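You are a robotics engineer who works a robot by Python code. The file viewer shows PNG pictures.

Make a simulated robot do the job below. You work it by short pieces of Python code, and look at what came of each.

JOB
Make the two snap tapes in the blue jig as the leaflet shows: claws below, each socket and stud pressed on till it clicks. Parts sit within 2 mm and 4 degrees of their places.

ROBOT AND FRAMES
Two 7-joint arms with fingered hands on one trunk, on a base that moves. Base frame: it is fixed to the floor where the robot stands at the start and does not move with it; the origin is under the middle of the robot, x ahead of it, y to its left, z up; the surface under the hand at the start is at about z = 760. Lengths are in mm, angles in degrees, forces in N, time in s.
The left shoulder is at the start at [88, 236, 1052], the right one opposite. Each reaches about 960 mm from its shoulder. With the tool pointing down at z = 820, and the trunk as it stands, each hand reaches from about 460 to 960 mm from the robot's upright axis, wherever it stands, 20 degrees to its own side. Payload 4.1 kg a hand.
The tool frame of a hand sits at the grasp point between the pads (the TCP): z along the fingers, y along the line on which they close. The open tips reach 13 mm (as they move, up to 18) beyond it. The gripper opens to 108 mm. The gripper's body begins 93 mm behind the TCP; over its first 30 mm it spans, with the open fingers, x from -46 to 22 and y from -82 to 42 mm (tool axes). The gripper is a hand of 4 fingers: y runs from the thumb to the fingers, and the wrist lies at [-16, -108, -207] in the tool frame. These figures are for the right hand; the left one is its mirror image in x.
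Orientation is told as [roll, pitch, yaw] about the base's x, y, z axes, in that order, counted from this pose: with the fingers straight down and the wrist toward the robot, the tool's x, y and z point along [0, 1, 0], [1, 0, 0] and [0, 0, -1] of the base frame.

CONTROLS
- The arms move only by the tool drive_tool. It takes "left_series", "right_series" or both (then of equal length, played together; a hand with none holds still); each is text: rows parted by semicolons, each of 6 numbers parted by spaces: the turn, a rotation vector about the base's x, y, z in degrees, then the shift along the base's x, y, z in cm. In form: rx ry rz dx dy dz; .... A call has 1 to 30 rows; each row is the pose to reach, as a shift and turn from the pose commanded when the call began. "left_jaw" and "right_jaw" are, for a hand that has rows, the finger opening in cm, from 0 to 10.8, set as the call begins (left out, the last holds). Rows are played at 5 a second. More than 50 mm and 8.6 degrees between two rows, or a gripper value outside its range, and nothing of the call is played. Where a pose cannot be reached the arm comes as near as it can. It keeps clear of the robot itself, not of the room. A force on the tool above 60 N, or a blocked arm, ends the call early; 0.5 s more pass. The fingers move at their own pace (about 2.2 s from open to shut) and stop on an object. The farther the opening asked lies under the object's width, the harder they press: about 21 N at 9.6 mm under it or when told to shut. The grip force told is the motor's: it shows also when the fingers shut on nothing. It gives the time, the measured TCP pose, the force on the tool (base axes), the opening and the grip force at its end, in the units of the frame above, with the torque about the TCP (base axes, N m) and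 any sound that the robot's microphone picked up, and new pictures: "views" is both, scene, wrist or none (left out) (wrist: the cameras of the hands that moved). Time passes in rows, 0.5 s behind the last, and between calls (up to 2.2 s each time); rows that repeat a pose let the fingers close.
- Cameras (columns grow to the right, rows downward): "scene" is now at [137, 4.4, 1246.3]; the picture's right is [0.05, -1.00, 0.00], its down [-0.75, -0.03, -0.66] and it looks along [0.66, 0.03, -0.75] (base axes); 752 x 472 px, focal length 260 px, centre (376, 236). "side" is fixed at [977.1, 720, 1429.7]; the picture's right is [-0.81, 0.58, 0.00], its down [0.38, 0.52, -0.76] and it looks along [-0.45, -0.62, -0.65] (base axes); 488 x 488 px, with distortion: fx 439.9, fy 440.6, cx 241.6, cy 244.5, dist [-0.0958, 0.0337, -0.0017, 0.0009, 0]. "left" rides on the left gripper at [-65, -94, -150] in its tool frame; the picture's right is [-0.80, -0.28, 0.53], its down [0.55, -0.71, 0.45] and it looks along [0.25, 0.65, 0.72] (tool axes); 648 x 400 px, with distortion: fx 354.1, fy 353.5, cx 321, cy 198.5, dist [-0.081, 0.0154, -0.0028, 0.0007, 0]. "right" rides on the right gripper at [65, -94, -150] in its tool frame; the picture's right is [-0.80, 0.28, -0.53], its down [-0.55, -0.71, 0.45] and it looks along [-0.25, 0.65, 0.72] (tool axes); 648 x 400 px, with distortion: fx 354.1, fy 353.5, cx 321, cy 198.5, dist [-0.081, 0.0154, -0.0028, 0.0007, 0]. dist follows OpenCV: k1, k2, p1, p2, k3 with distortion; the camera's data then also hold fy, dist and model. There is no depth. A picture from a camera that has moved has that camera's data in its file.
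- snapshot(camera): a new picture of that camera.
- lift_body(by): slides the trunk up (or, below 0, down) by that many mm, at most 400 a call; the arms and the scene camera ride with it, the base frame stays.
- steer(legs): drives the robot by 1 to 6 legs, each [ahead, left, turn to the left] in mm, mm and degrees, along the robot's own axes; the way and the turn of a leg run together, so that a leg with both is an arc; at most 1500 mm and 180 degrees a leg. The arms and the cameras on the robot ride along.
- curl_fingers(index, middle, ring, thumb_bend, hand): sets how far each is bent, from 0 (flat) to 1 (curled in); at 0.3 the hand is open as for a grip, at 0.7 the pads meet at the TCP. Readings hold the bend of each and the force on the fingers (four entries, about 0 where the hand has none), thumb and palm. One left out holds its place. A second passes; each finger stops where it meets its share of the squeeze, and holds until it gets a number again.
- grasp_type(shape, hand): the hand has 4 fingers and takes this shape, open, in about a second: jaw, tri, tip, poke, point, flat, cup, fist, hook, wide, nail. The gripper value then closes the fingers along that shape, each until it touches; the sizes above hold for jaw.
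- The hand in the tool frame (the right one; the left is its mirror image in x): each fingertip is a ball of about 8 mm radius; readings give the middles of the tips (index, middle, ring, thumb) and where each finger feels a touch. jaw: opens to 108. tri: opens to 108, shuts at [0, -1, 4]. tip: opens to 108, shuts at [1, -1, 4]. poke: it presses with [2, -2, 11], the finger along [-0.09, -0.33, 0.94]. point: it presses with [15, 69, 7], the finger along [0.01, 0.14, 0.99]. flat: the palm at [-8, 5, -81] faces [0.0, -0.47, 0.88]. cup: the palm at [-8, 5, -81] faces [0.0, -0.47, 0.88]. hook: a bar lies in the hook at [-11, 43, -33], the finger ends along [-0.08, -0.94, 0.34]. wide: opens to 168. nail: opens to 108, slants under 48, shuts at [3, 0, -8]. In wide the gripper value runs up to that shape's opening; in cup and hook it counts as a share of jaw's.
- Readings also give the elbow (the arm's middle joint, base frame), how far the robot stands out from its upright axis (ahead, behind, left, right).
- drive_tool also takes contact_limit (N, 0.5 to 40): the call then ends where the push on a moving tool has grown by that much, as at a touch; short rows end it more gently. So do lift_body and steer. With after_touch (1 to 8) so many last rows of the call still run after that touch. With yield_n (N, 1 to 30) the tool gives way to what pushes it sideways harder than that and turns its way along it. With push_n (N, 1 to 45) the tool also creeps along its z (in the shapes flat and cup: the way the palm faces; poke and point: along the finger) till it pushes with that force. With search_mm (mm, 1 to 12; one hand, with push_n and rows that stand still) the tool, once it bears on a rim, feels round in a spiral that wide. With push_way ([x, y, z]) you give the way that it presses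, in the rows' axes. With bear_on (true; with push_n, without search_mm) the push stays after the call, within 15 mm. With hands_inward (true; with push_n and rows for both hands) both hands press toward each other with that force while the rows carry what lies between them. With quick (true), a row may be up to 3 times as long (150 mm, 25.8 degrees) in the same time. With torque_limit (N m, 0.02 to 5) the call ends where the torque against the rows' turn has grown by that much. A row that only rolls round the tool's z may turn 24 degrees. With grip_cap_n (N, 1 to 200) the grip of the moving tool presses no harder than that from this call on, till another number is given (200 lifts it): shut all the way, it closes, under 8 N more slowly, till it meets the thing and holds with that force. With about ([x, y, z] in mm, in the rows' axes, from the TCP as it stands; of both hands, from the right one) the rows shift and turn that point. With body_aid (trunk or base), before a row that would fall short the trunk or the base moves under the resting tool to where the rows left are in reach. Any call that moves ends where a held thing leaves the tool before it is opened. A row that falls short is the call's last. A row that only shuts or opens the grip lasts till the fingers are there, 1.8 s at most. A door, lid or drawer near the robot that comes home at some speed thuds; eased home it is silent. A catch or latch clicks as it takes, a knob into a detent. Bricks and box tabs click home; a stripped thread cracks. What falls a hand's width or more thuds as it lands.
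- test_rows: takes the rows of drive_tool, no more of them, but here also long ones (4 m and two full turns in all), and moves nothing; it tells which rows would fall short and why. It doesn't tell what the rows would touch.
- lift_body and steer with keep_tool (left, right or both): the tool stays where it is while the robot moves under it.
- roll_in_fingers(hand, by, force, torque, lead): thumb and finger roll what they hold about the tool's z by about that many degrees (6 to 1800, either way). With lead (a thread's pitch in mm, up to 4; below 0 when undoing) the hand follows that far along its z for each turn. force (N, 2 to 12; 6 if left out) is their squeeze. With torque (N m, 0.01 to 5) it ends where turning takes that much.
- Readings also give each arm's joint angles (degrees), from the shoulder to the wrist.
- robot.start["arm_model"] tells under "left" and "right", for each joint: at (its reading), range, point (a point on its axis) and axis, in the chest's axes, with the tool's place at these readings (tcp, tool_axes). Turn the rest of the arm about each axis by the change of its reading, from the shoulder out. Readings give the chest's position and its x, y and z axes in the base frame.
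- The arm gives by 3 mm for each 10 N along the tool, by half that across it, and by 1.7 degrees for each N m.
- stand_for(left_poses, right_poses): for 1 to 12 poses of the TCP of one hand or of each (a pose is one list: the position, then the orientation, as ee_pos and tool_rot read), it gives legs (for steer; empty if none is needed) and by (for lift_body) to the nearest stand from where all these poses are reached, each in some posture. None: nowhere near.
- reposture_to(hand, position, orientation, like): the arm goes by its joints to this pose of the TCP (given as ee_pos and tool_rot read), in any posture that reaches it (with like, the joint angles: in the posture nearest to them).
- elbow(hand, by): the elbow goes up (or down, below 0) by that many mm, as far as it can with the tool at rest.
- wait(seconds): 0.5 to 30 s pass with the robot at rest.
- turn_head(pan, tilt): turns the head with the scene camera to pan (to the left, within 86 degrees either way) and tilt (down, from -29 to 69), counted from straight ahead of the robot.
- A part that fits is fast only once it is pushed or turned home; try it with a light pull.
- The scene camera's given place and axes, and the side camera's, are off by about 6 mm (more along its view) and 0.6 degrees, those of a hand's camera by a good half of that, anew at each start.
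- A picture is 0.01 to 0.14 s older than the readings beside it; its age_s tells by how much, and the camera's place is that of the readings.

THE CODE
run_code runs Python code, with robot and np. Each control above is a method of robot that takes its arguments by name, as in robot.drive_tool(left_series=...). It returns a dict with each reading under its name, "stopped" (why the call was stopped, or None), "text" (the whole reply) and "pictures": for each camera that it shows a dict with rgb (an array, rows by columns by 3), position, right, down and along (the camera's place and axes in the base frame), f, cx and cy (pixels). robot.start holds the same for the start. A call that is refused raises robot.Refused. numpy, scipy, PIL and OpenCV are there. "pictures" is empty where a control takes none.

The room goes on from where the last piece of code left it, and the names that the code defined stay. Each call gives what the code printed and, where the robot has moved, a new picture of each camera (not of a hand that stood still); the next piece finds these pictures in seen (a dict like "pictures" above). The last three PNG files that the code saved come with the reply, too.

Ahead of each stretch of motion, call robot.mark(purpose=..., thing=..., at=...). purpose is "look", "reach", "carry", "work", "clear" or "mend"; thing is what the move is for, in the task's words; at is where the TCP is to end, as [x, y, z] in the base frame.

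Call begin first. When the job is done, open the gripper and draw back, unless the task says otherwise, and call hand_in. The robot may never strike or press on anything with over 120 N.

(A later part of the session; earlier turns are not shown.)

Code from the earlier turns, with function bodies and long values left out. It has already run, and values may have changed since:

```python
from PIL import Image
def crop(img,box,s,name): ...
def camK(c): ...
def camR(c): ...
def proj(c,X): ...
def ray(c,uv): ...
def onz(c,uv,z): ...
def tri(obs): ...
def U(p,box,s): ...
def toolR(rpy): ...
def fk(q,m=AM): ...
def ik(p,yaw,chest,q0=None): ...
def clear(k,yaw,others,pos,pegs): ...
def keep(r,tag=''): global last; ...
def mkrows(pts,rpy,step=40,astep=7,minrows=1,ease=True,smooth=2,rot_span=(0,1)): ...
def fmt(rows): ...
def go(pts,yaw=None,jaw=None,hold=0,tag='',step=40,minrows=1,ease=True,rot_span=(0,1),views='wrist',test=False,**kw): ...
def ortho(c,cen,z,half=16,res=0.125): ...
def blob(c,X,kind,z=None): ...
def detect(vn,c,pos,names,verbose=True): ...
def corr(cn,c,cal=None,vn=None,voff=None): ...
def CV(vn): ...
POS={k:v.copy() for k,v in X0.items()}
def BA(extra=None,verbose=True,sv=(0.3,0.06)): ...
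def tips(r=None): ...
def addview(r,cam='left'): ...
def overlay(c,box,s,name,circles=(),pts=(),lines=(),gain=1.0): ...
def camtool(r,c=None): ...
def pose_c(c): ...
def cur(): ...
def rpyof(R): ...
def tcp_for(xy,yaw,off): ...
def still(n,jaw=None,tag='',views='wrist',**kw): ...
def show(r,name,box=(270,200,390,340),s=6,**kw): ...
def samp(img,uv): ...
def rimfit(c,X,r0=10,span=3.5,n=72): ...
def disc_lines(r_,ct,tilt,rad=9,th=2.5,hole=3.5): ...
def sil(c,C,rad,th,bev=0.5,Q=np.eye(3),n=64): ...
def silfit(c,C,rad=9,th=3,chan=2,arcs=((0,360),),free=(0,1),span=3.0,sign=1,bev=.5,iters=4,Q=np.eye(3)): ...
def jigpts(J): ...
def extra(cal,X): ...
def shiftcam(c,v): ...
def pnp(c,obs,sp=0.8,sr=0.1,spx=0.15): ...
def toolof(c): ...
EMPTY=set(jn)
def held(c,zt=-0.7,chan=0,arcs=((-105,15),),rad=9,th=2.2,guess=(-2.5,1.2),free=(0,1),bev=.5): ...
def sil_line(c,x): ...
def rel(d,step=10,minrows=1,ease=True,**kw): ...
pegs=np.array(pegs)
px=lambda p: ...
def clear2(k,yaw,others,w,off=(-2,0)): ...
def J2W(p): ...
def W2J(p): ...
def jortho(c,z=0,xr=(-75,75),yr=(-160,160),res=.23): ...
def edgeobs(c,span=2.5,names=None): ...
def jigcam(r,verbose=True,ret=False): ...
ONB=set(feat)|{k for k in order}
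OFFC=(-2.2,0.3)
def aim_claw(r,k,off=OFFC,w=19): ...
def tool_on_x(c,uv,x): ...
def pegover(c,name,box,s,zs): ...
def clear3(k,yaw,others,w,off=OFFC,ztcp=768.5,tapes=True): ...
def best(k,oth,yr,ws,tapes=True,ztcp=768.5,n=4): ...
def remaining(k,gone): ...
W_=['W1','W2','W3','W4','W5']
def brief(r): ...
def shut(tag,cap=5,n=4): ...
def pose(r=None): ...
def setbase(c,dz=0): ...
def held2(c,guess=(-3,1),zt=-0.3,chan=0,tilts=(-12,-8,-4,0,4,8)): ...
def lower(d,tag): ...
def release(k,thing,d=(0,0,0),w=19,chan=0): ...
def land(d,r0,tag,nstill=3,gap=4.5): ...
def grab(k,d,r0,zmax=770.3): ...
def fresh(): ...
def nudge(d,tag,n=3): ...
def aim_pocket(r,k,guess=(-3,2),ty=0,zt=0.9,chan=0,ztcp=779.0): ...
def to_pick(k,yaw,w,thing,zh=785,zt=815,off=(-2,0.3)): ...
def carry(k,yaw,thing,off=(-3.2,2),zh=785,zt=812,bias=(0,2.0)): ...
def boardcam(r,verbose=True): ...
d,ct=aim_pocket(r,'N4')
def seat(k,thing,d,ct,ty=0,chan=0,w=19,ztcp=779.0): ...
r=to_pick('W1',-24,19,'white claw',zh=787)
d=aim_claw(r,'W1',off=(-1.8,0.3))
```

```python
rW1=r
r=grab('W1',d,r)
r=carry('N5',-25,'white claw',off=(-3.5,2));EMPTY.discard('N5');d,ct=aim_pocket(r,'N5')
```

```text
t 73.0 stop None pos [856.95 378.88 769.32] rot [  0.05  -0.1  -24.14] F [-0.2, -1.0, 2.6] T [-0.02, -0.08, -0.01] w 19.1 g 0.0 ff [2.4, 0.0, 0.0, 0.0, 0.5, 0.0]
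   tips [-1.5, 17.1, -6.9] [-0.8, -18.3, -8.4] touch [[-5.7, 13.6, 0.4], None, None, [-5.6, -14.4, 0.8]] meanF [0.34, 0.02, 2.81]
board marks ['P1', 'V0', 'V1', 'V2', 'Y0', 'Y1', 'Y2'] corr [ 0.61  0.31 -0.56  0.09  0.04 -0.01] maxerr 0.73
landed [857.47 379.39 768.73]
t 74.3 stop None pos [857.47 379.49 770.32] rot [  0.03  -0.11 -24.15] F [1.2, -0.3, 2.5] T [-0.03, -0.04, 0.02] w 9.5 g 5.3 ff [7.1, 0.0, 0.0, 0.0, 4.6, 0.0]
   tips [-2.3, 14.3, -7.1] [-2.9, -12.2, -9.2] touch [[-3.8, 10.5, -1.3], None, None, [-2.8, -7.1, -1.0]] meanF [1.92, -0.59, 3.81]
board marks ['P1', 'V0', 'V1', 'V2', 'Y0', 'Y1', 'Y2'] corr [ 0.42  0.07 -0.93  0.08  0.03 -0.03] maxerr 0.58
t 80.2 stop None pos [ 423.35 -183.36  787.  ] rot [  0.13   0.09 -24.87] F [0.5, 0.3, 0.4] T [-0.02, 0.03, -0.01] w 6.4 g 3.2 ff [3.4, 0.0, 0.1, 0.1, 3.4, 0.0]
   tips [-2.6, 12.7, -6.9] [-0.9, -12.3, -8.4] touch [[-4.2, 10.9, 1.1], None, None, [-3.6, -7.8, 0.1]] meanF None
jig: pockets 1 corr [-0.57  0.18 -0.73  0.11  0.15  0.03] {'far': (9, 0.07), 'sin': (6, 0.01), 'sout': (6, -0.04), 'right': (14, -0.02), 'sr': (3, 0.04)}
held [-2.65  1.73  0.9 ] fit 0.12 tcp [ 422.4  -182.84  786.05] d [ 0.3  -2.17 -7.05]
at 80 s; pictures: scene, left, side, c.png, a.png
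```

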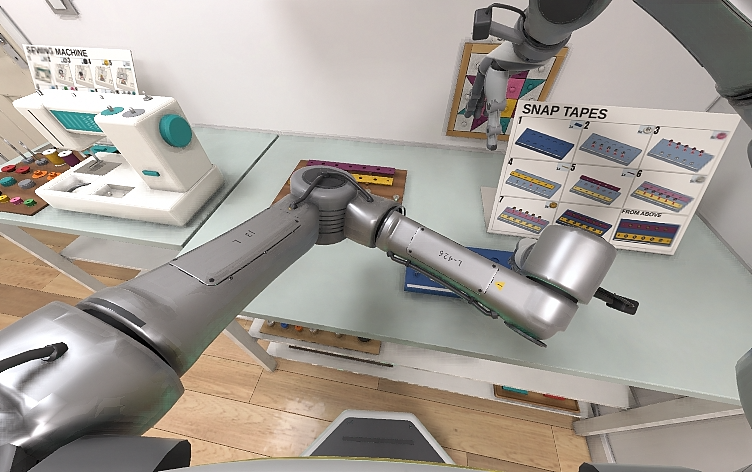

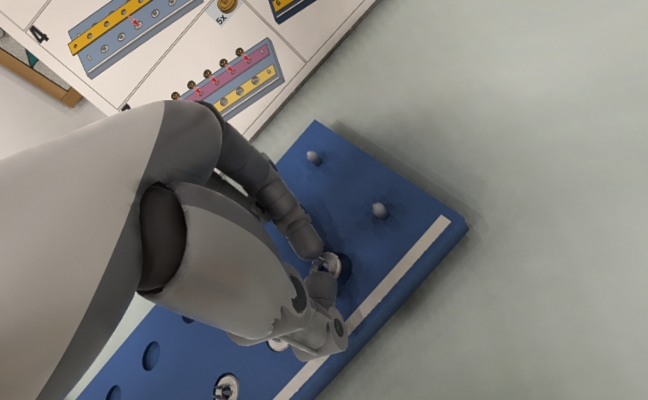

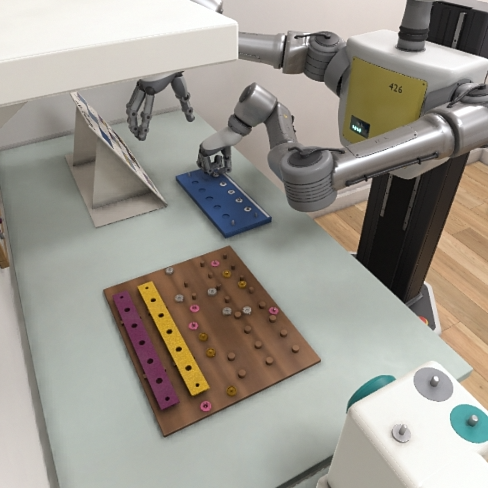

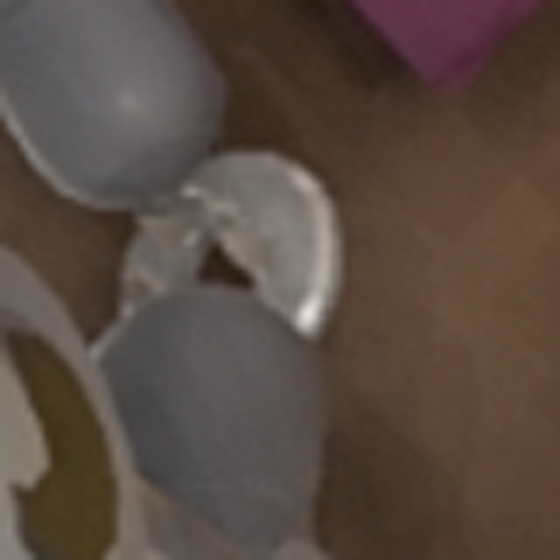

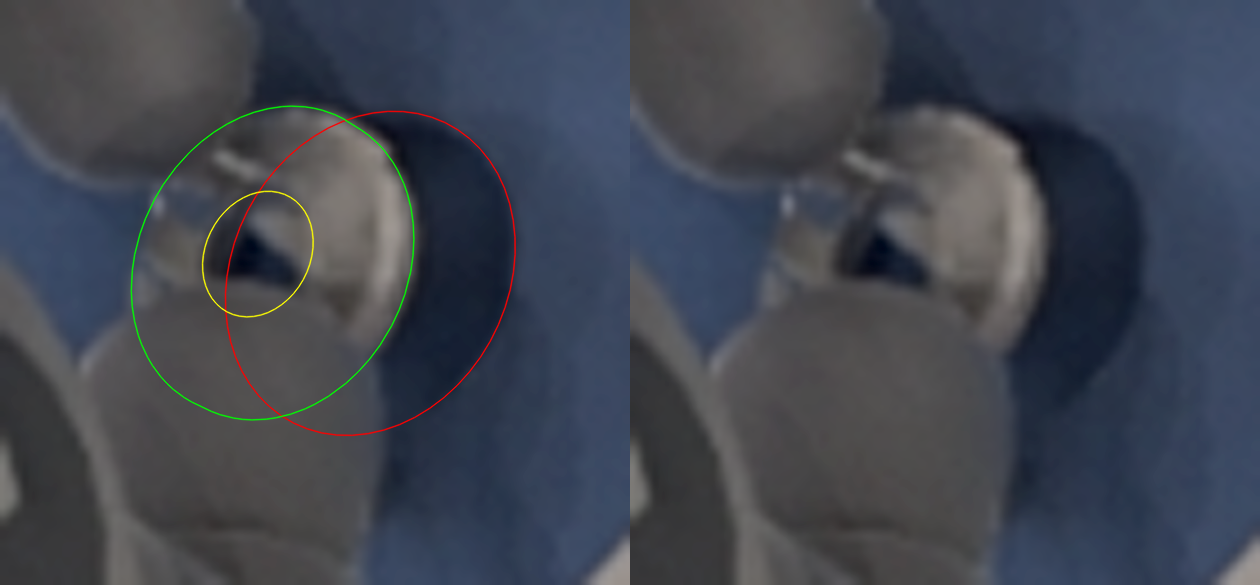

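```python
r=seat('N5','white claw',d,ct)
s1=CV('s1');print('leaflet foot',onz(s1,[(488,233),(673,255)],762))
print('leaflet top',tri([(CV('s0'),(484,101)),(s1,(518,100)),(CV('d0'),(72,95))]))
```

```text
t 81.2 stop None pos [ 421.57 -184.32  779.53] rot [  0.1    0.11 -24.88] F [0.4, -0.3, -0.4] T [-0.01, 0.01, -0.02] w 6.5 g 3.0 ff [3.3, 0.1, 0.0, 0.1, 3.4, 0.1]
   tips [-2.6, 12.7, -6.9] [-0.9, -12.3, -8.4] touch [[-4.5, 10.2, 1.4], None, None, [-3.1, -8.8, 0.1]] meanF None
jig: pockets 1 corr [ 0.49 -0.66 -0.46  0.12  0.1   0.01] {'far': (2, 0.06), 'sin': (5, 0.0), 'sout': (5, -0.05), 'right': (17, -0.03), 'sr': (3, 0.07)}
held [-2.55  1.75  0.9 ] fit 0.1 tcp [ 421.8  -184.66  778.93] d [ 0.84 -0.45  0.07]
t 81.8 stop None pos [ 421.8  -183.58  778.34] rot [  0.15   0.2  -24.87] F [-0.9, 0.5, 0.3] T [0.03, 0.0, 0.0] w 6.5 g 2.6 ff [3.9, 0.0, 0.1, 0.0, 3.5, 0.0]
   tips [-2.6, 12.7, -6.9] [-0.9, -12.3, -8.4] touch [[-3.7, 9.5, 0.8], None, None, [-3.1, -8.7, -0.3]] meanF [0.09, -0.18, -0.11]
jig: pockets 1 corr [ 1.01 -1.2   0.62  0.05  0.03  0.02] {'far': (3, 0.06), 'sin': (5, -0.0), 'sout': (6, -0.0), 'right': (20, -0.0), 'sr': (3, 0.05)}
held [-2.6   1.59  0.9 ] fit 0.16 tcp [ 422.72 -184.61  778.92] d [ 0.08 -0.52  0.08]
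t 83.7 stop None pos [ 423.14 -184.24  778.53] rot [  0.14   0.08 -25.02] F [0.6, 0.0, 1.1] T [0.0, 0.02, -0.01] w 22.2 g 0.0 ff [0.9, 0.0, 0.0, 0.0, 0.1, 0.0]
   tips [-0.9, 20.5, -6.7] [-2.3, -18.4, -9.5] touch [[-4.5, 18.5, 0.9], None, None, None] meanF [-0.16, -0.01, 0.75]
jig: pockets 1 corr [-0.13 -1.77  0.86  0.09  0.12  0.15] {'far': (2, 0.07), 'sin': (5, -0.04), 'sout': (6, -0.04), 'right': (22, 0.0), 'sr': (3, 0.05)}
seat [-0.25  0.6  -1.3 ] 0.16 tcp [ 422.65 -185.51  779.21]
leaflet foot [[ 587.67 -161.13  762.  ]
 [ 535.93 -577.79  762.  ]]
leaflet top (array([ 743.78, -201.  , 1040.89]), [array([  0.2, -11.4]), array([13.8, -9.6]), array([ 9.9, 19.4])])
at 84 s; pictures: scene, left, side, a.png, b.png
```

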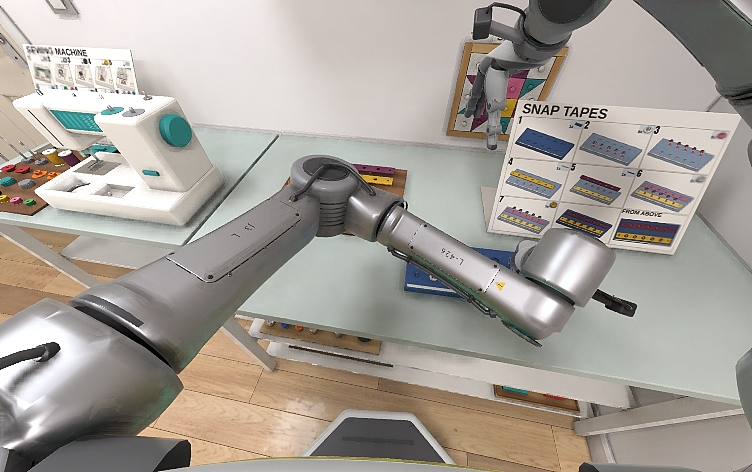

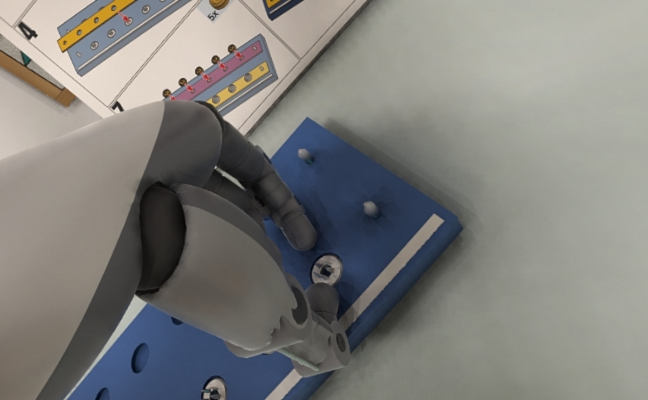

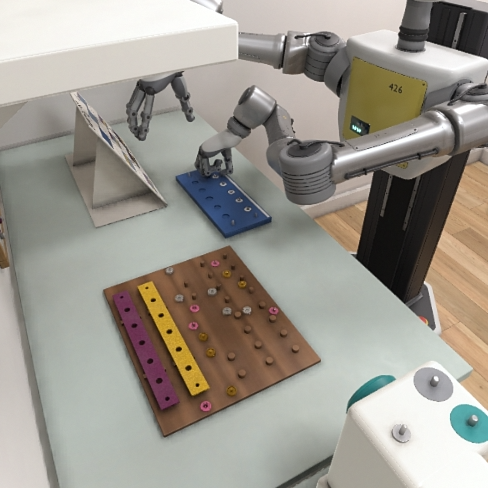

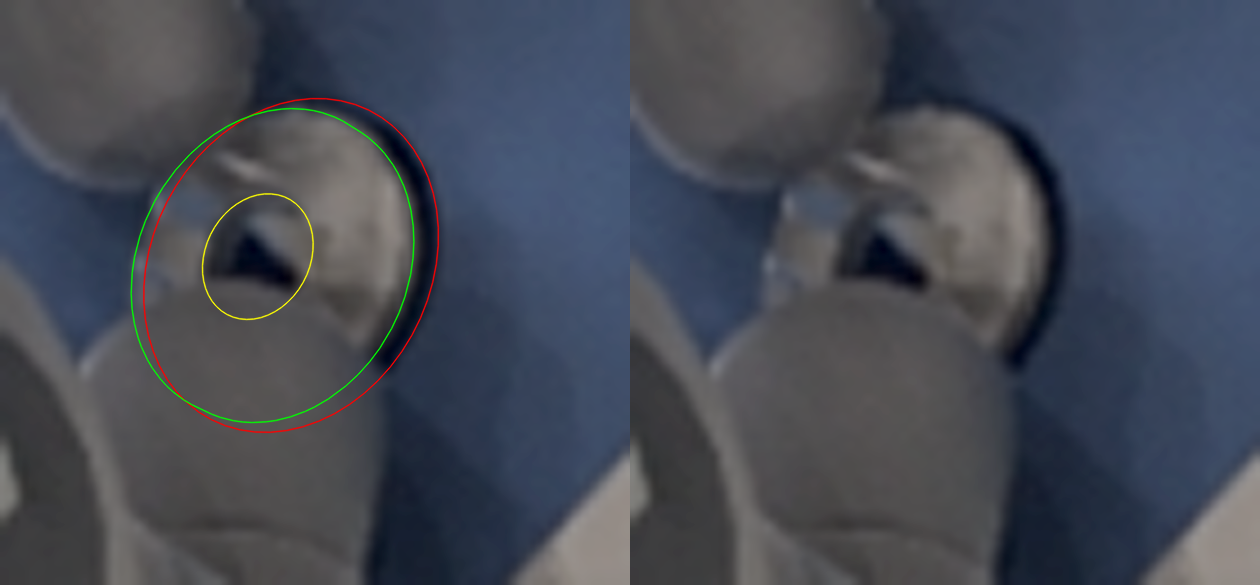

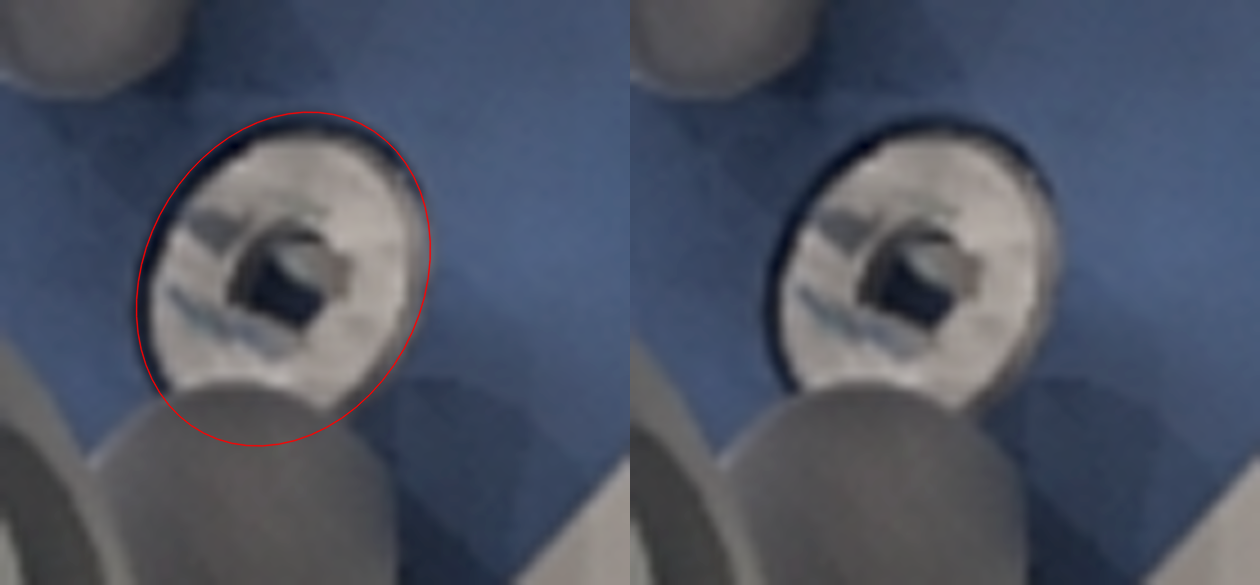

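```python
r=to_pick('P3',-20,19,'pink claw');d=aim_claw(r,'P3',off=(-1.6,0.3))
Image.open('a.png').save('b.png')
r=grab('P3',d,r)
r=carry('F1',-22,'pink claw',off=(-3,1.8),bias=(0,1.2));EMPTY.discard('F1');d,ct=aim_pocket(r,'F1')
```

```text
t 88.0 stop None pos [722.19 192.55 783.69] rot [ -0.09   0.   -20.03] F [0.0, 0.8, 0.0] T [-0.01, 0.02, -0.02] w 19.2 g 0.1 ff [0.0, 0.0, 0.0, 0.1, 0.0, 0.0]
   tips [-1.6, 18.7, -7.2] [-2.3, -18.4, -9.5] touch None meanF None
board marks ['V5', 'V6', 'Y0', 'Y1', 'Y5', 'Y6'] corr [-0.38  1.16  0.3   0.01  0.01  0.06] maxerr 0.14
disc-map [-0.35  0.35  0.  ] fit 0.34 d [ -1.04   0.34 -16.28] tcp [721.77 193.85 783.98]
t 89.4 stop None pos [720.06 193.67 769.77] rot [ -0.12  -0.31 -19.9 ] F [1.2, 1.1, 3.4] T [-0.05, -0.06, 0.01] w 19.6 g 0.1 ff [3.7, 0.0, 0.0, 0.0, 0.0, 0.1]
   tips [-1.6, 18.7, -7.2] [-2.3, -18.4, -9.5] touch [[-5.8, 15.2, 1.1], None, None, None] meanF [1.1, 1.01, 3.36]
board marks ['V5', 'V6', 'Y1', 'Y5', 'Y6'] corr [ 1.22  0.72 -0.92  0.04  0.01 -0.  ] maxerr 0.11
landed [721.26 194.48 768.85]
t 91.3 stop None pos [720.6  192.48 769.59] rot [ -0.08  -0.11 -19.87] F [0.5, 0.6, 2.4] T [-0.03, -0.04, -0.01] w 10.4 g 4.9 ff [6.1, 0.0, 0.1, 0.0, 4.9, 0.0]
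   tips [-3.0, 12.8, -7.6] [-1.7, -13.1, -9.3] touch [[-3.4, 9.7, -0.7], None, None, [-1.7, -8.1, -0.7]] meanF [0.19, -0.16, 2.83]
board marks ['V5', 'V6', 'Y1', 'Y5', 'Y6'] corr [ 0.13  1.16 -0.61  0.06  0.01 -0.01] maxerr 0.16
t 94.7 stop None pos [504.9   -9.88 784.88] rot [ -0.39   0.05 -22.23] F [0.3, 0.0, -0.9] T [0.0, -0.03, -0.02] w 8.3 g 2.8 ff [3.4, 0.0, 0.1, 0.0, 3.1, 0.0]
   tips [-3.0, 13.2, -6.9] [-0.9, -13.6, -8.5] touch [[-1.7, 10.6, 1.1], None, None, [-1.4, -7.5, -0.2]] meanF None
jig: pockets 3 corr [ 0.   -1.3  -0.03 -0.1   0.01 -0.09] {'far': (17, -0.02), 'sin': (6, -0.15), 'sout': (5, -0.0)}
held [-2.99  1.21  0.9 ] fit 0.1 tcp [504.9  -11.59 784.78] d [ 0.71 -1.08 -5.78]
at 95 s; pictures: scene, left, side, b.png, c.png, a.png
```

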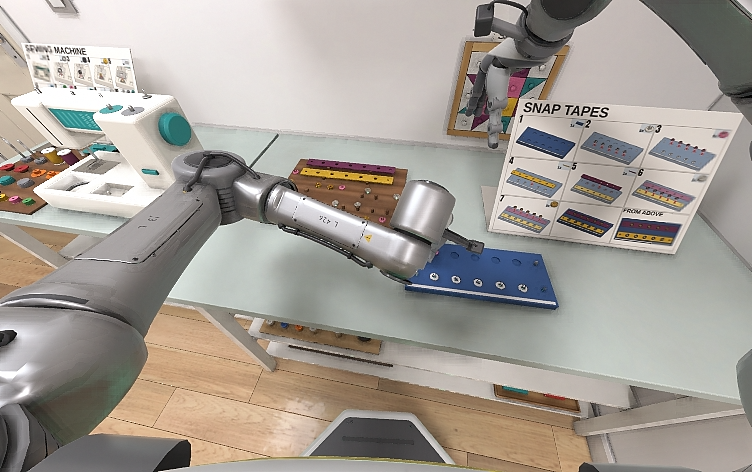

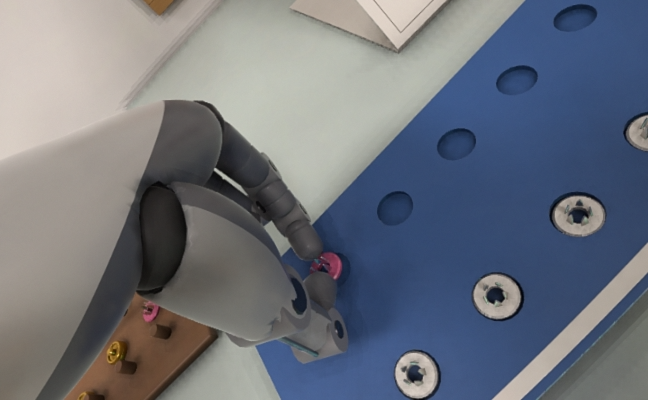

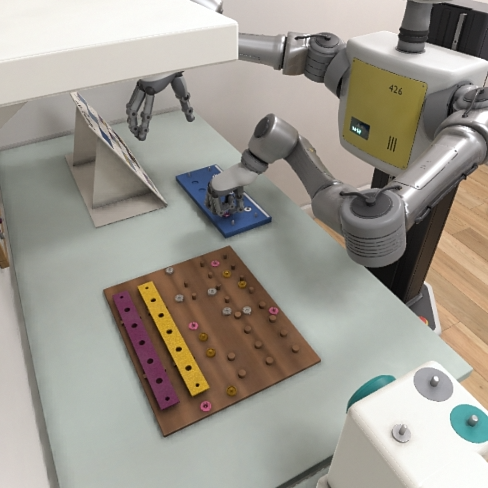

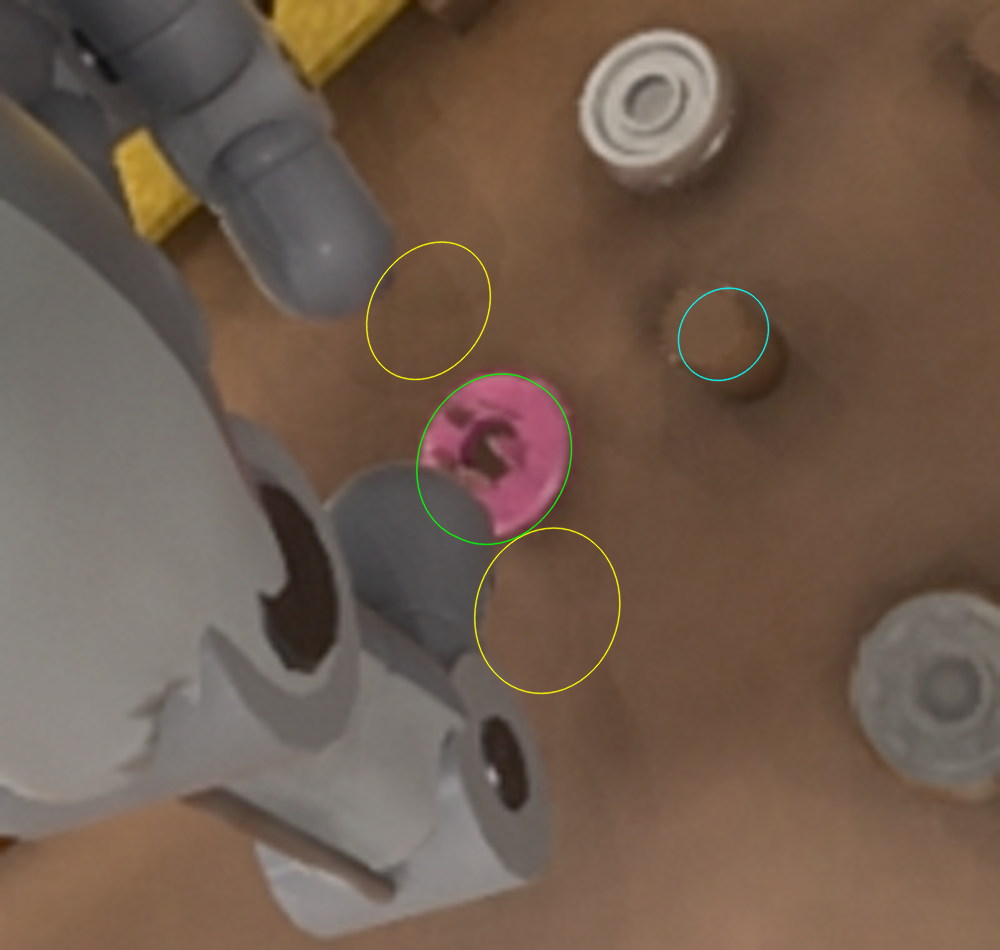

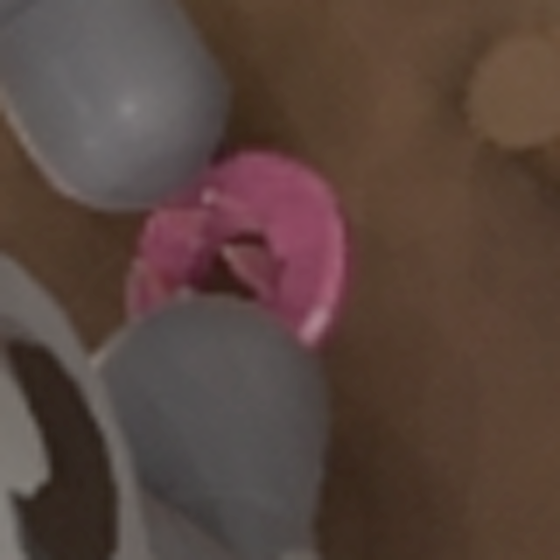

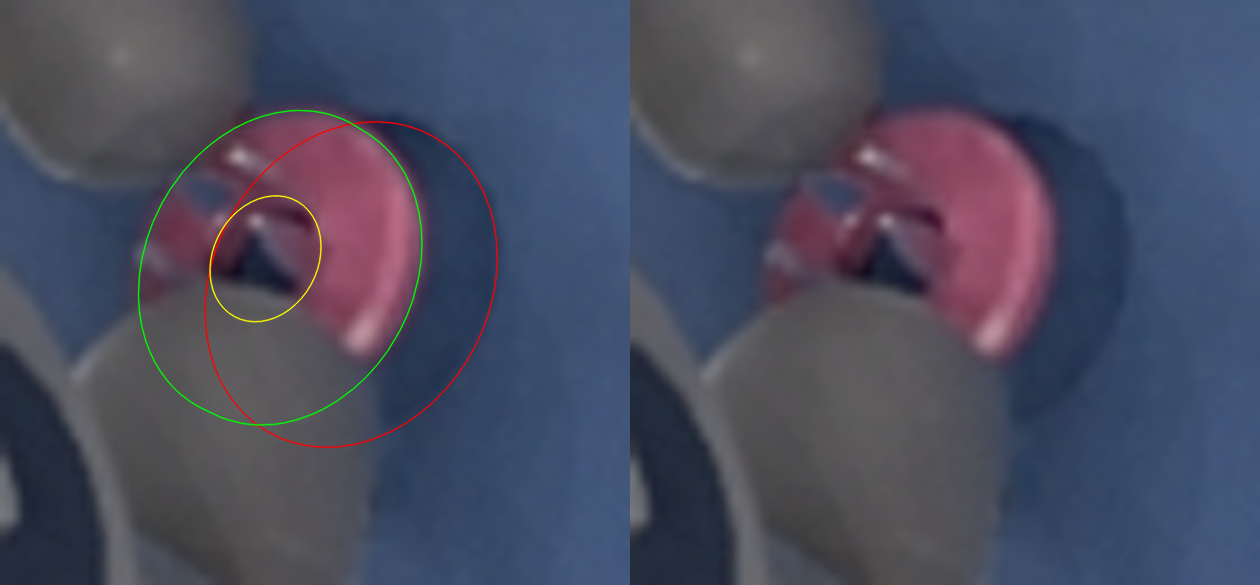

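```python
def save(src,dst): Image.open(src).save(dst)
r=seat('F1','pink claw',d,ct);save('b.png','d.png')
r=to_pick('P2',-42,19,'pink claw',zh=787);d=aim_claw(r,'P2',off=(-1.8,0.3))
```

```text
t 95.6 stop None pos [505.04 -10.81 778.97] rot [ -0.45   0.2  -22.14] F [-0.9, -0.4, -0.3] T [0.02, 0.0, 0.01] w 8.3 g 3.4 ff [3.4, 0.1, 0.0, 0.1, 3.2, 0.0]
   tips [-3.0, 13.2, -6.9] [-0.9, -13.6, -8.5] touch [[-2.0, 10.3, 0.7], None, None, [-1.8, -8.4, 0.0]] meanF None
jig: pockets 3 corr [ 0.89 -0.86  0.07 -0.08 -0.04 -0.16] {'far': (15, -0.06), 'sin': (6, -0.14), 'sout': (4, -0.01)}
held [-3.    1.12  0.9 ] fit 0.2 tcp [506.11 -12.15 779.08] d [-0.41 -0.54 -0.08]
t 97.2 stop None pos [505.2  -11.29 778.05] rot [ -0.39   0.13 -22.21] F [-0.6, -0.5, -0.2] T [0.0, -0.04, 0.02] w 18.2 g 0.1 ff [0.0, 0.0, 0.0, 0.0, 0.0, 0.1]
   tips [-1.9, 18.1, -6.2] [-0.1, -17.8, -7.9] touch None meanF [-0.09, 0.3, 0.28]
jig: pockets 3 corr [ 0.7  -1.35  1.03 -0.1  -0.06 -0.08] {'far': (15, -0.06), 'sin': (6, -0.14), 'sout': (4, 0.01)}
seat [ 0.21 -0.34 -1.3 ] 0.23 tcp [506.08 -13.05 779.14]
t 100.6 stop None pos [747.28 230.01 786.78] rot [  0.2   -0.21 -42.1 ] F [-0.4, 0.0, 0.0] T [0.02, 0.02, -0.02] w 18.2 g 0.2 ff [0.0, 0.0, 0.1, 0.0, 0.0, 0.1]
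   tips [-1.9, 18.1, -6.2] [-0.1, -17.8, -7.9] touch None meanF None
board marks ['P2', 'V0', 'V1', 'V5', 'V6', 'Y1', 'Y4', 'Y5', 'Y6'] corr [0.27 1.29 0.33 0.02 0.   0.02] maxerr 0.4
disc-map [0.11 0.19 0.  ] fit 0.29 d [ -0.58  -0.55 -19.39] tcp [747.54 231.4  787.09]
at 101 s; pictures: scene, left, side, b.png, d.png, a.png
```

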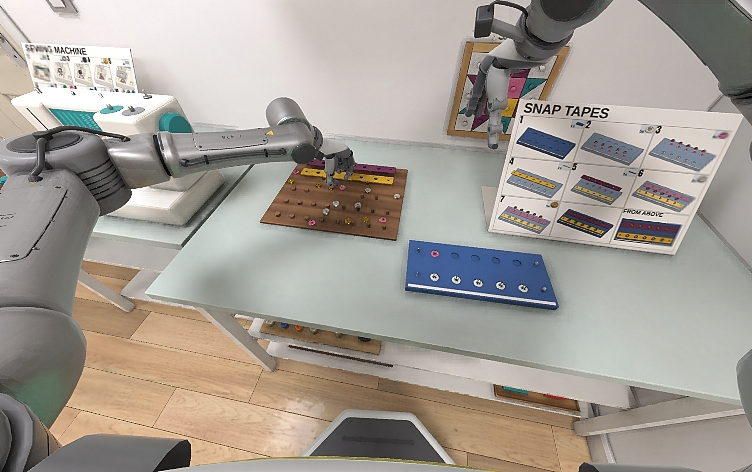

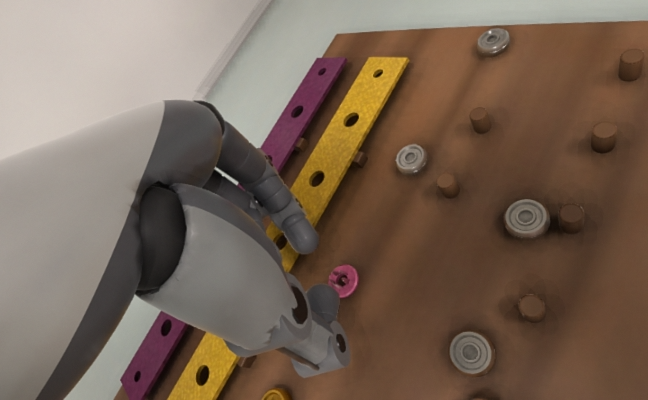

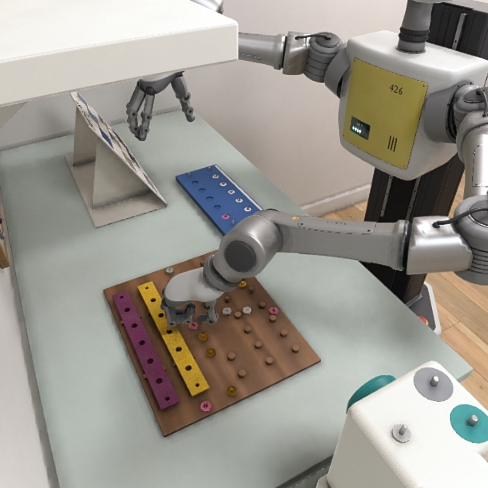

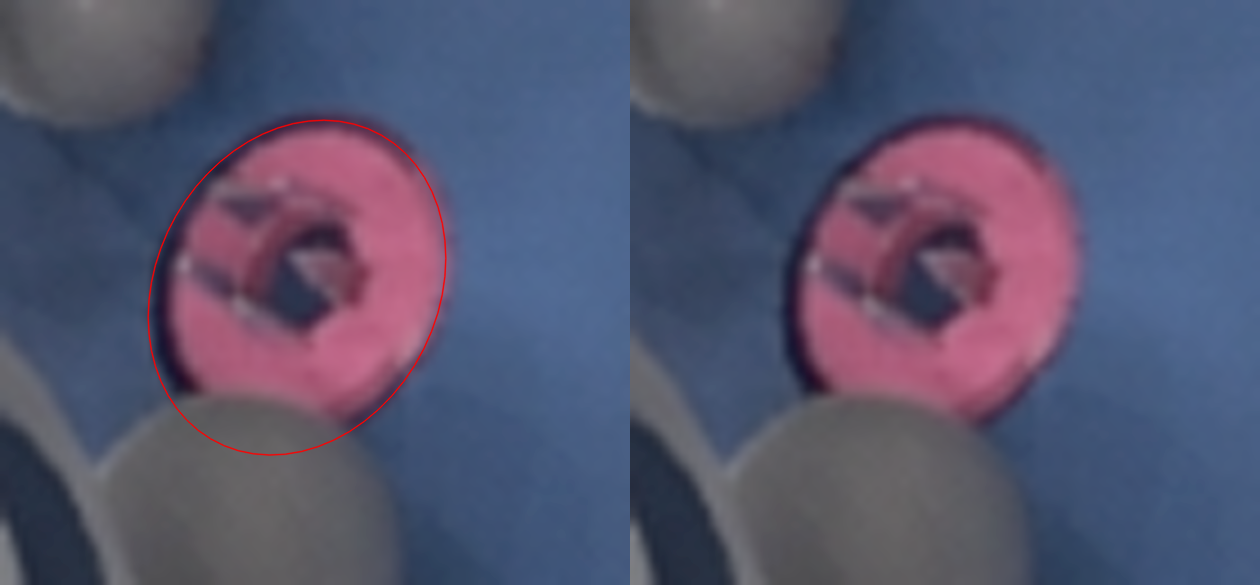

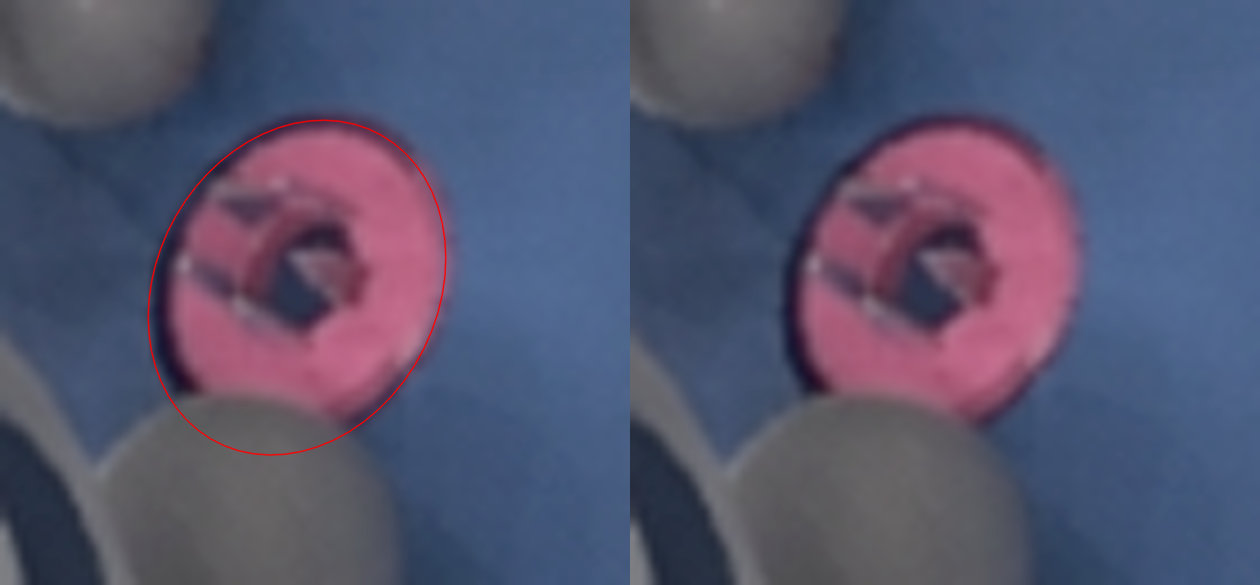

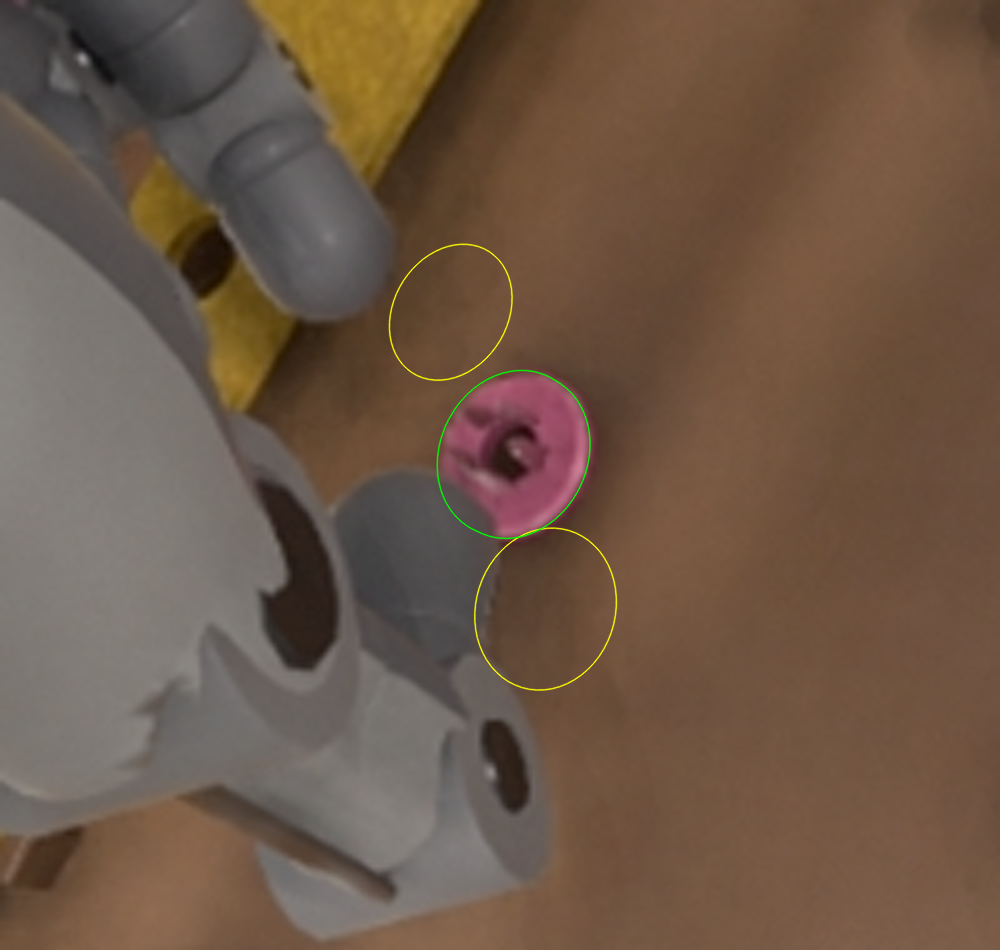

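```python
r=grab('P2',d,r)
r=carry('F2',-22,'pink claw',off=(-3,1.5),bias=(0,1.2));EMPTY.discard('F2');d,ct=aim_pocket(r,'F2')
```

```text
t 102.0 stop None pos [746.86 229.55 771.12] rot [  0.37  -0.6  -42.01] F [0.7, -0.4, 4.4] T [-0.1, -0.1, -0.03] w 17.8 g 0.2 ff [4.7, 0.0, 0.0, 0.0, 0.1, 0.0]
   tips [-1.4, 17.2, -6.4] [-0.1, -17.8, -7.9] touch [[1.4, 35.0, -12.4], None, None, None] meanF [-0.29, 0.49, 4.2]
board marks ['V0', 'V1', 'V5', 'V6', 'Y1', 'Y4', 'Y5', 'Y6'] corr [ 0.06  0.56 -0.6  -0.    0.01  0.02] maxerr 0.17
landed [746.9  230.14 770.51]
Traceback (most recent call last):
  File "code60", line 2, in <module>
    r=grab('P2',d,r)
  File "code45", line 15, in grab
    show(r,'c.png');raise RuntimeError('not on the board')
                    ^^^^^^^^^^^^^^^^^^^^^^^^^^^^^^^^^^^^^^
RuntimeError: not on the board
at 102 s; pictures: scene, left, side, c.png
```

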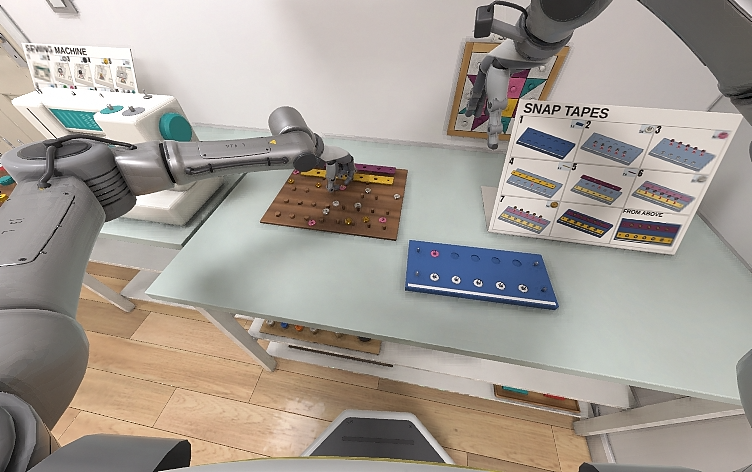

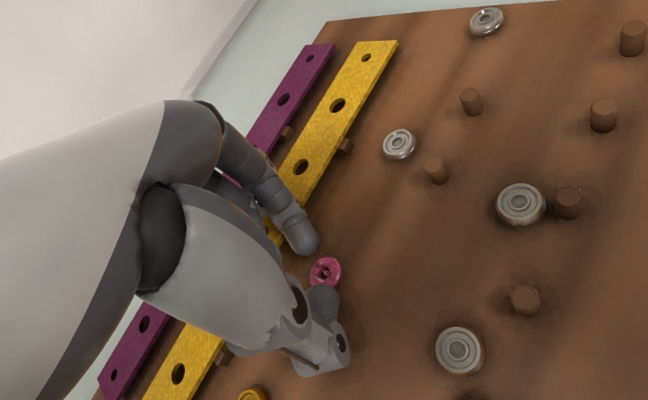

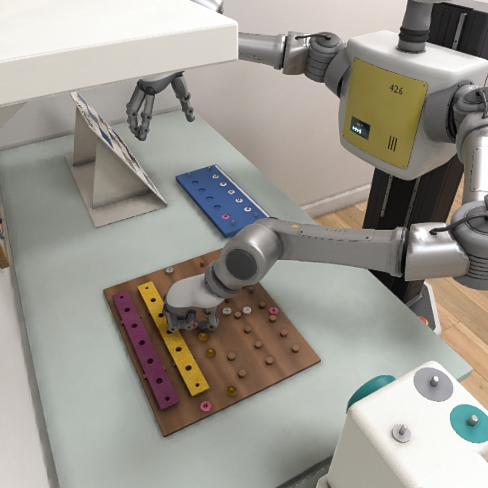

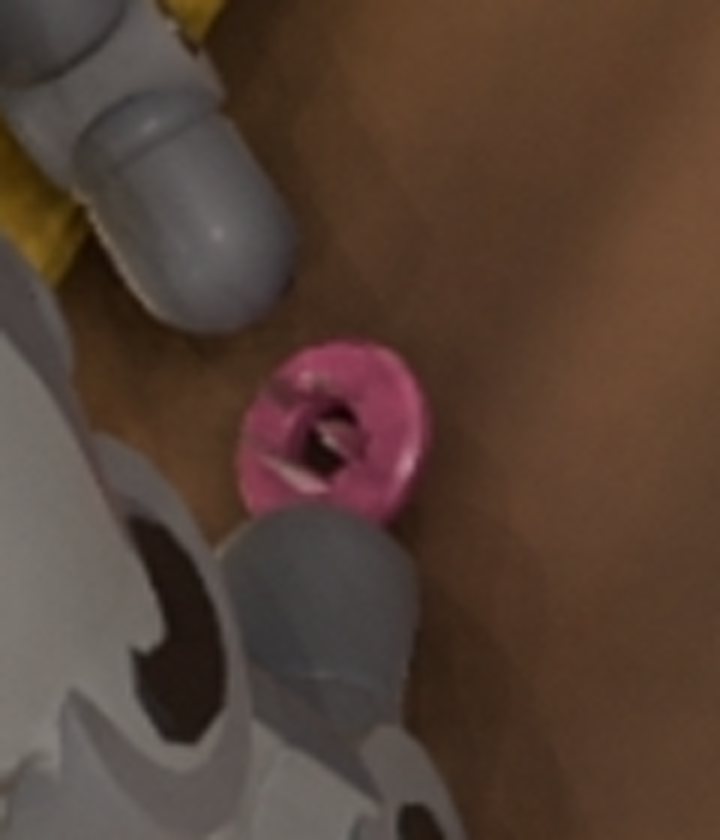

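```python
IB=[18,-20,9]
def clear3(k,yaw,others,w,off=OFFC,ztcp=768.5,tapes=True,both=False):
    R=toolR([0,0,yaw]);c=np.r_[tcp_for(POS[k],yaw,off),ztcp]
    ob=[(*p[:2],6.8 if p[1]>240 else 4.5,774.7 if p[1]>240 else 779) for p in pegs]
    for o in others:
        ob+=[(*POS[o][:2],9,769.5),(*POS[o][:2],4.3,776)] if o[0] in 'WP' else [(*POS[o][:2],9,773),(*POS[o][:2],2.7,776 if o[0]=='G' else 773)]
    if tapes:
        for t in 'YV':
            a,b=POS[t+'0'][:2],POS[t+'6'][:2]
            ob+=[(*(a+(b-a)*s),15,779) for s in np.linspace(-.005,1.005,80)]
    ob=np.array(ob);m=[1e9,1e9]
    for yy in (w/2+7.8,13.5 if k[0] in 'WP' else 15.5):
        for i,(A,B,ra,rb) in enumerate((((-2.4,yy,-7.3),(-2,yy+IB[0],IB[1]),8,IB[2]),((-0.9,-yy,-9),(2.3,-yy-24.5,-18.3),8,9.7))):
            s=np.linspace(0,1,14);F=c+(np.outer(1-s,A)+np.outer(s,B))@R.T;rr=ra+(rb-ra)*s
            dr=np.maximum(np.linalg.norm(F[:,None,:2]-ob[None,:,:2],axis=2)-ob[:,2],0);dz=np.maximum(F[:,None,2]-ob[:,3],0)
            m[i]=min(m[i],(np.hypot(dr,dz)-rr[:,None]).min())
    return np.round(m,1) if both else min(m)
gone=W_+['P3']
c=boardcam(r);p,R=toolof(c);onow=((POS['P2']-p)@R)[:2];print(onow)
for ib in ([18,-20,9],[20,-19,9],[20,-17.5,9]):
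    IB[:]=ib;print(ib,clear3('P2',-42,remaining('P2',gone),18.5,onow,770.5,both=True))
IB[:]=[20,-18,9]
for y in (-46,-49,-52,-55,-58):
    print(y,[clear3('P2',y,remaining('P2',gone),18.5,(-2,oy),both=True) for oy in (0,2)])
for k,y in (('P4',-14),('P1',-24),('P5',-72),('P5',-104)): print(k,y,clear3(k,y,remaining(k,gone),19,(-1.8,0),both=True))
```

```text
board marks ['V0', 'V1', 'V5', 'V6', 'Y1', 'Y4', 'Y5', 'Y6'] corr [ 0.14  1.16  0.27  0.03 -0.02  0.05] maxerr 0.18
[-2.79  0.22]
[18, -20, 9] [1.9 7.1]
[20, -19, 9] [0.6 7.1]
[20, -17.5, 9] [-0.5  7.1]
-46 [array([-1. ,  5.2]), array([-0.2,  5.2])]
-49 [array([-0.3,  4.2]), array([0.5, 4.1])]
-52 [array([0.4, 3.2]), array([1.4, 3. ])]
-55 [array([1.3, 2.2]), array([2.3, 2. ])]
-58 [array([2.4, 1.4]), array([3.3, 1.1])]
P4 -14 [ 5.  16.2]
P1 -24 [7.5 9.5]
P5 -72 [7.8 2. ]
P5 -104 [13.9  4. ]
at 102 s; pictures: none, as the robot has not moved
```

```python
off=(-2.2,1.8);t=tcp_for(POS['P2'],-55,off)
robot.mark(purpose='mend',thing='pink claw',at=[*t,769])
setbase(c,-1.2);p0,_=pose()
r=go([p0+[0,0,3.5],[*t,p0[2]+5]],-55,rot_span=(.15,1),tag='P2 turn')
d=aim_claw(r,'P2',off=off);save('a.png','b.png')
robot.mark(purpose='reach',thing='pink claw',at=[*t,769])
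d[2]+=1
r=grab('P2',d,r)
r=carry('F2',-22,'pink claw',off=(-3,1.5),bias=(0,1.2));EMPTY.discard('F2');d,ct=aim_pocket(r,'F2')
```

```text
t 103.0 stop None pos [744.12 230.63 775.15] rot [  0.29  -0.07 -54.96] F [-0.4, -0.3, 0.3] T [0.0, 0.01, -0.01] w 18.6 g 0.2 ff [0.0, 0.0, 0.1, 0.0, 0.0, 0.0]
   tips [-2.1, 18.1, -6.6] [-0.1, -17.8, -7.9] touch None meanF None
board marks ['P5', 'V1', 'V5', 'V6', 'Y5', 'Y6'] corr [ 1.21  0.09 -1.36 -0.    0.03  0.06] maxerr 0.21
disc-map [-0.23  0.24  0.  ] fit 0.23 d [ 1.12  1.3  -6.04] tcp [745.28 230.81 773.74]
t 104.3 stop None pos [745.83 230.96 768.73] rot [  0.19  -0.19 -54.89] F [-0.2, -1.0, 3.2] T [0.0, -0.03, 0.0] w 18.9 g 0.1 ff [2.7, 0.0, 0.1, 0.0, 0.2, 0.0]
   tips [-2.2, 17.6, -7.8] [-0.3, -18.2, -9.1] touch [[-5.9, 14.1, 1.0], None, None, [6.8, -25.9, -5.5]] meanF [0.21, -0.66, 1.62]
board marks ['P5', 'V1', 'V5', 'V6', 'Y5', 'Y6'] corr [1.03 1.1  0.1  0.03 0.   0.06] maxerr 0.2
landed [746.89 232.23 768.81]
t 105.6 stop None pos [745.7  230.4  769.32] rot [  0.25  -0.2  -54.85] F [1.2, -0.3, 4.3] T [-0.06, 0.01, 0.0] w 8.2 g 4.8 ff [7.2, 0.0, 0.0, 0.0, 4.7, 0.0]
   tips [-1.8, 14.2, -6.9] [-1.6, -12.0, -7.9] touch [[-2.9, 10.9, -0.9], None, None, [-2.1, -7.1, -0.2]] meanF [1.25, -1.45, 4.08]
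board marks ['P5', 'V1', 'V5', 'V6', 'Y5', 'Y6'] corr [1.04 1.65 0.28 0.   0.03 0.08] maxerr 0.26
t 109.3 stop None pos [500.11 -57.4  785.24] rot [ -0.31   0.31 -22.16] F [-0.5, 0.7, 0.7] T [0.0, -0.02, -0.05] w 6.7 g 3.0 ff [3.1, 0.0, 0.1, 0.0, 3.1, 0.0]
   tips [-2.0, 12.6, -6.4] [-1.6, -12.0, -7.9] touch [[-5.2, 11.0, 0.0], None, None, [-4.3, -7.1, -0.1]] meanF None
jig: pockets 3 corr [-0.03 -1.16  0.98  0.11 -0.   -0.13] {'far': (16, 0.02), 'sin': (7, -0.26), 'sout': (5, -0.11), 'left': (3, -0.12), 'right': (2, 0.04)}
held [-3.91  2.15  0.9 ] fit 0.1 tcp [500.14 -58.51 786.28] d [ 0.19  2.3  -7.28]
at 109 s; pictures: scene, left, side, b.png, c.png, a.png
```

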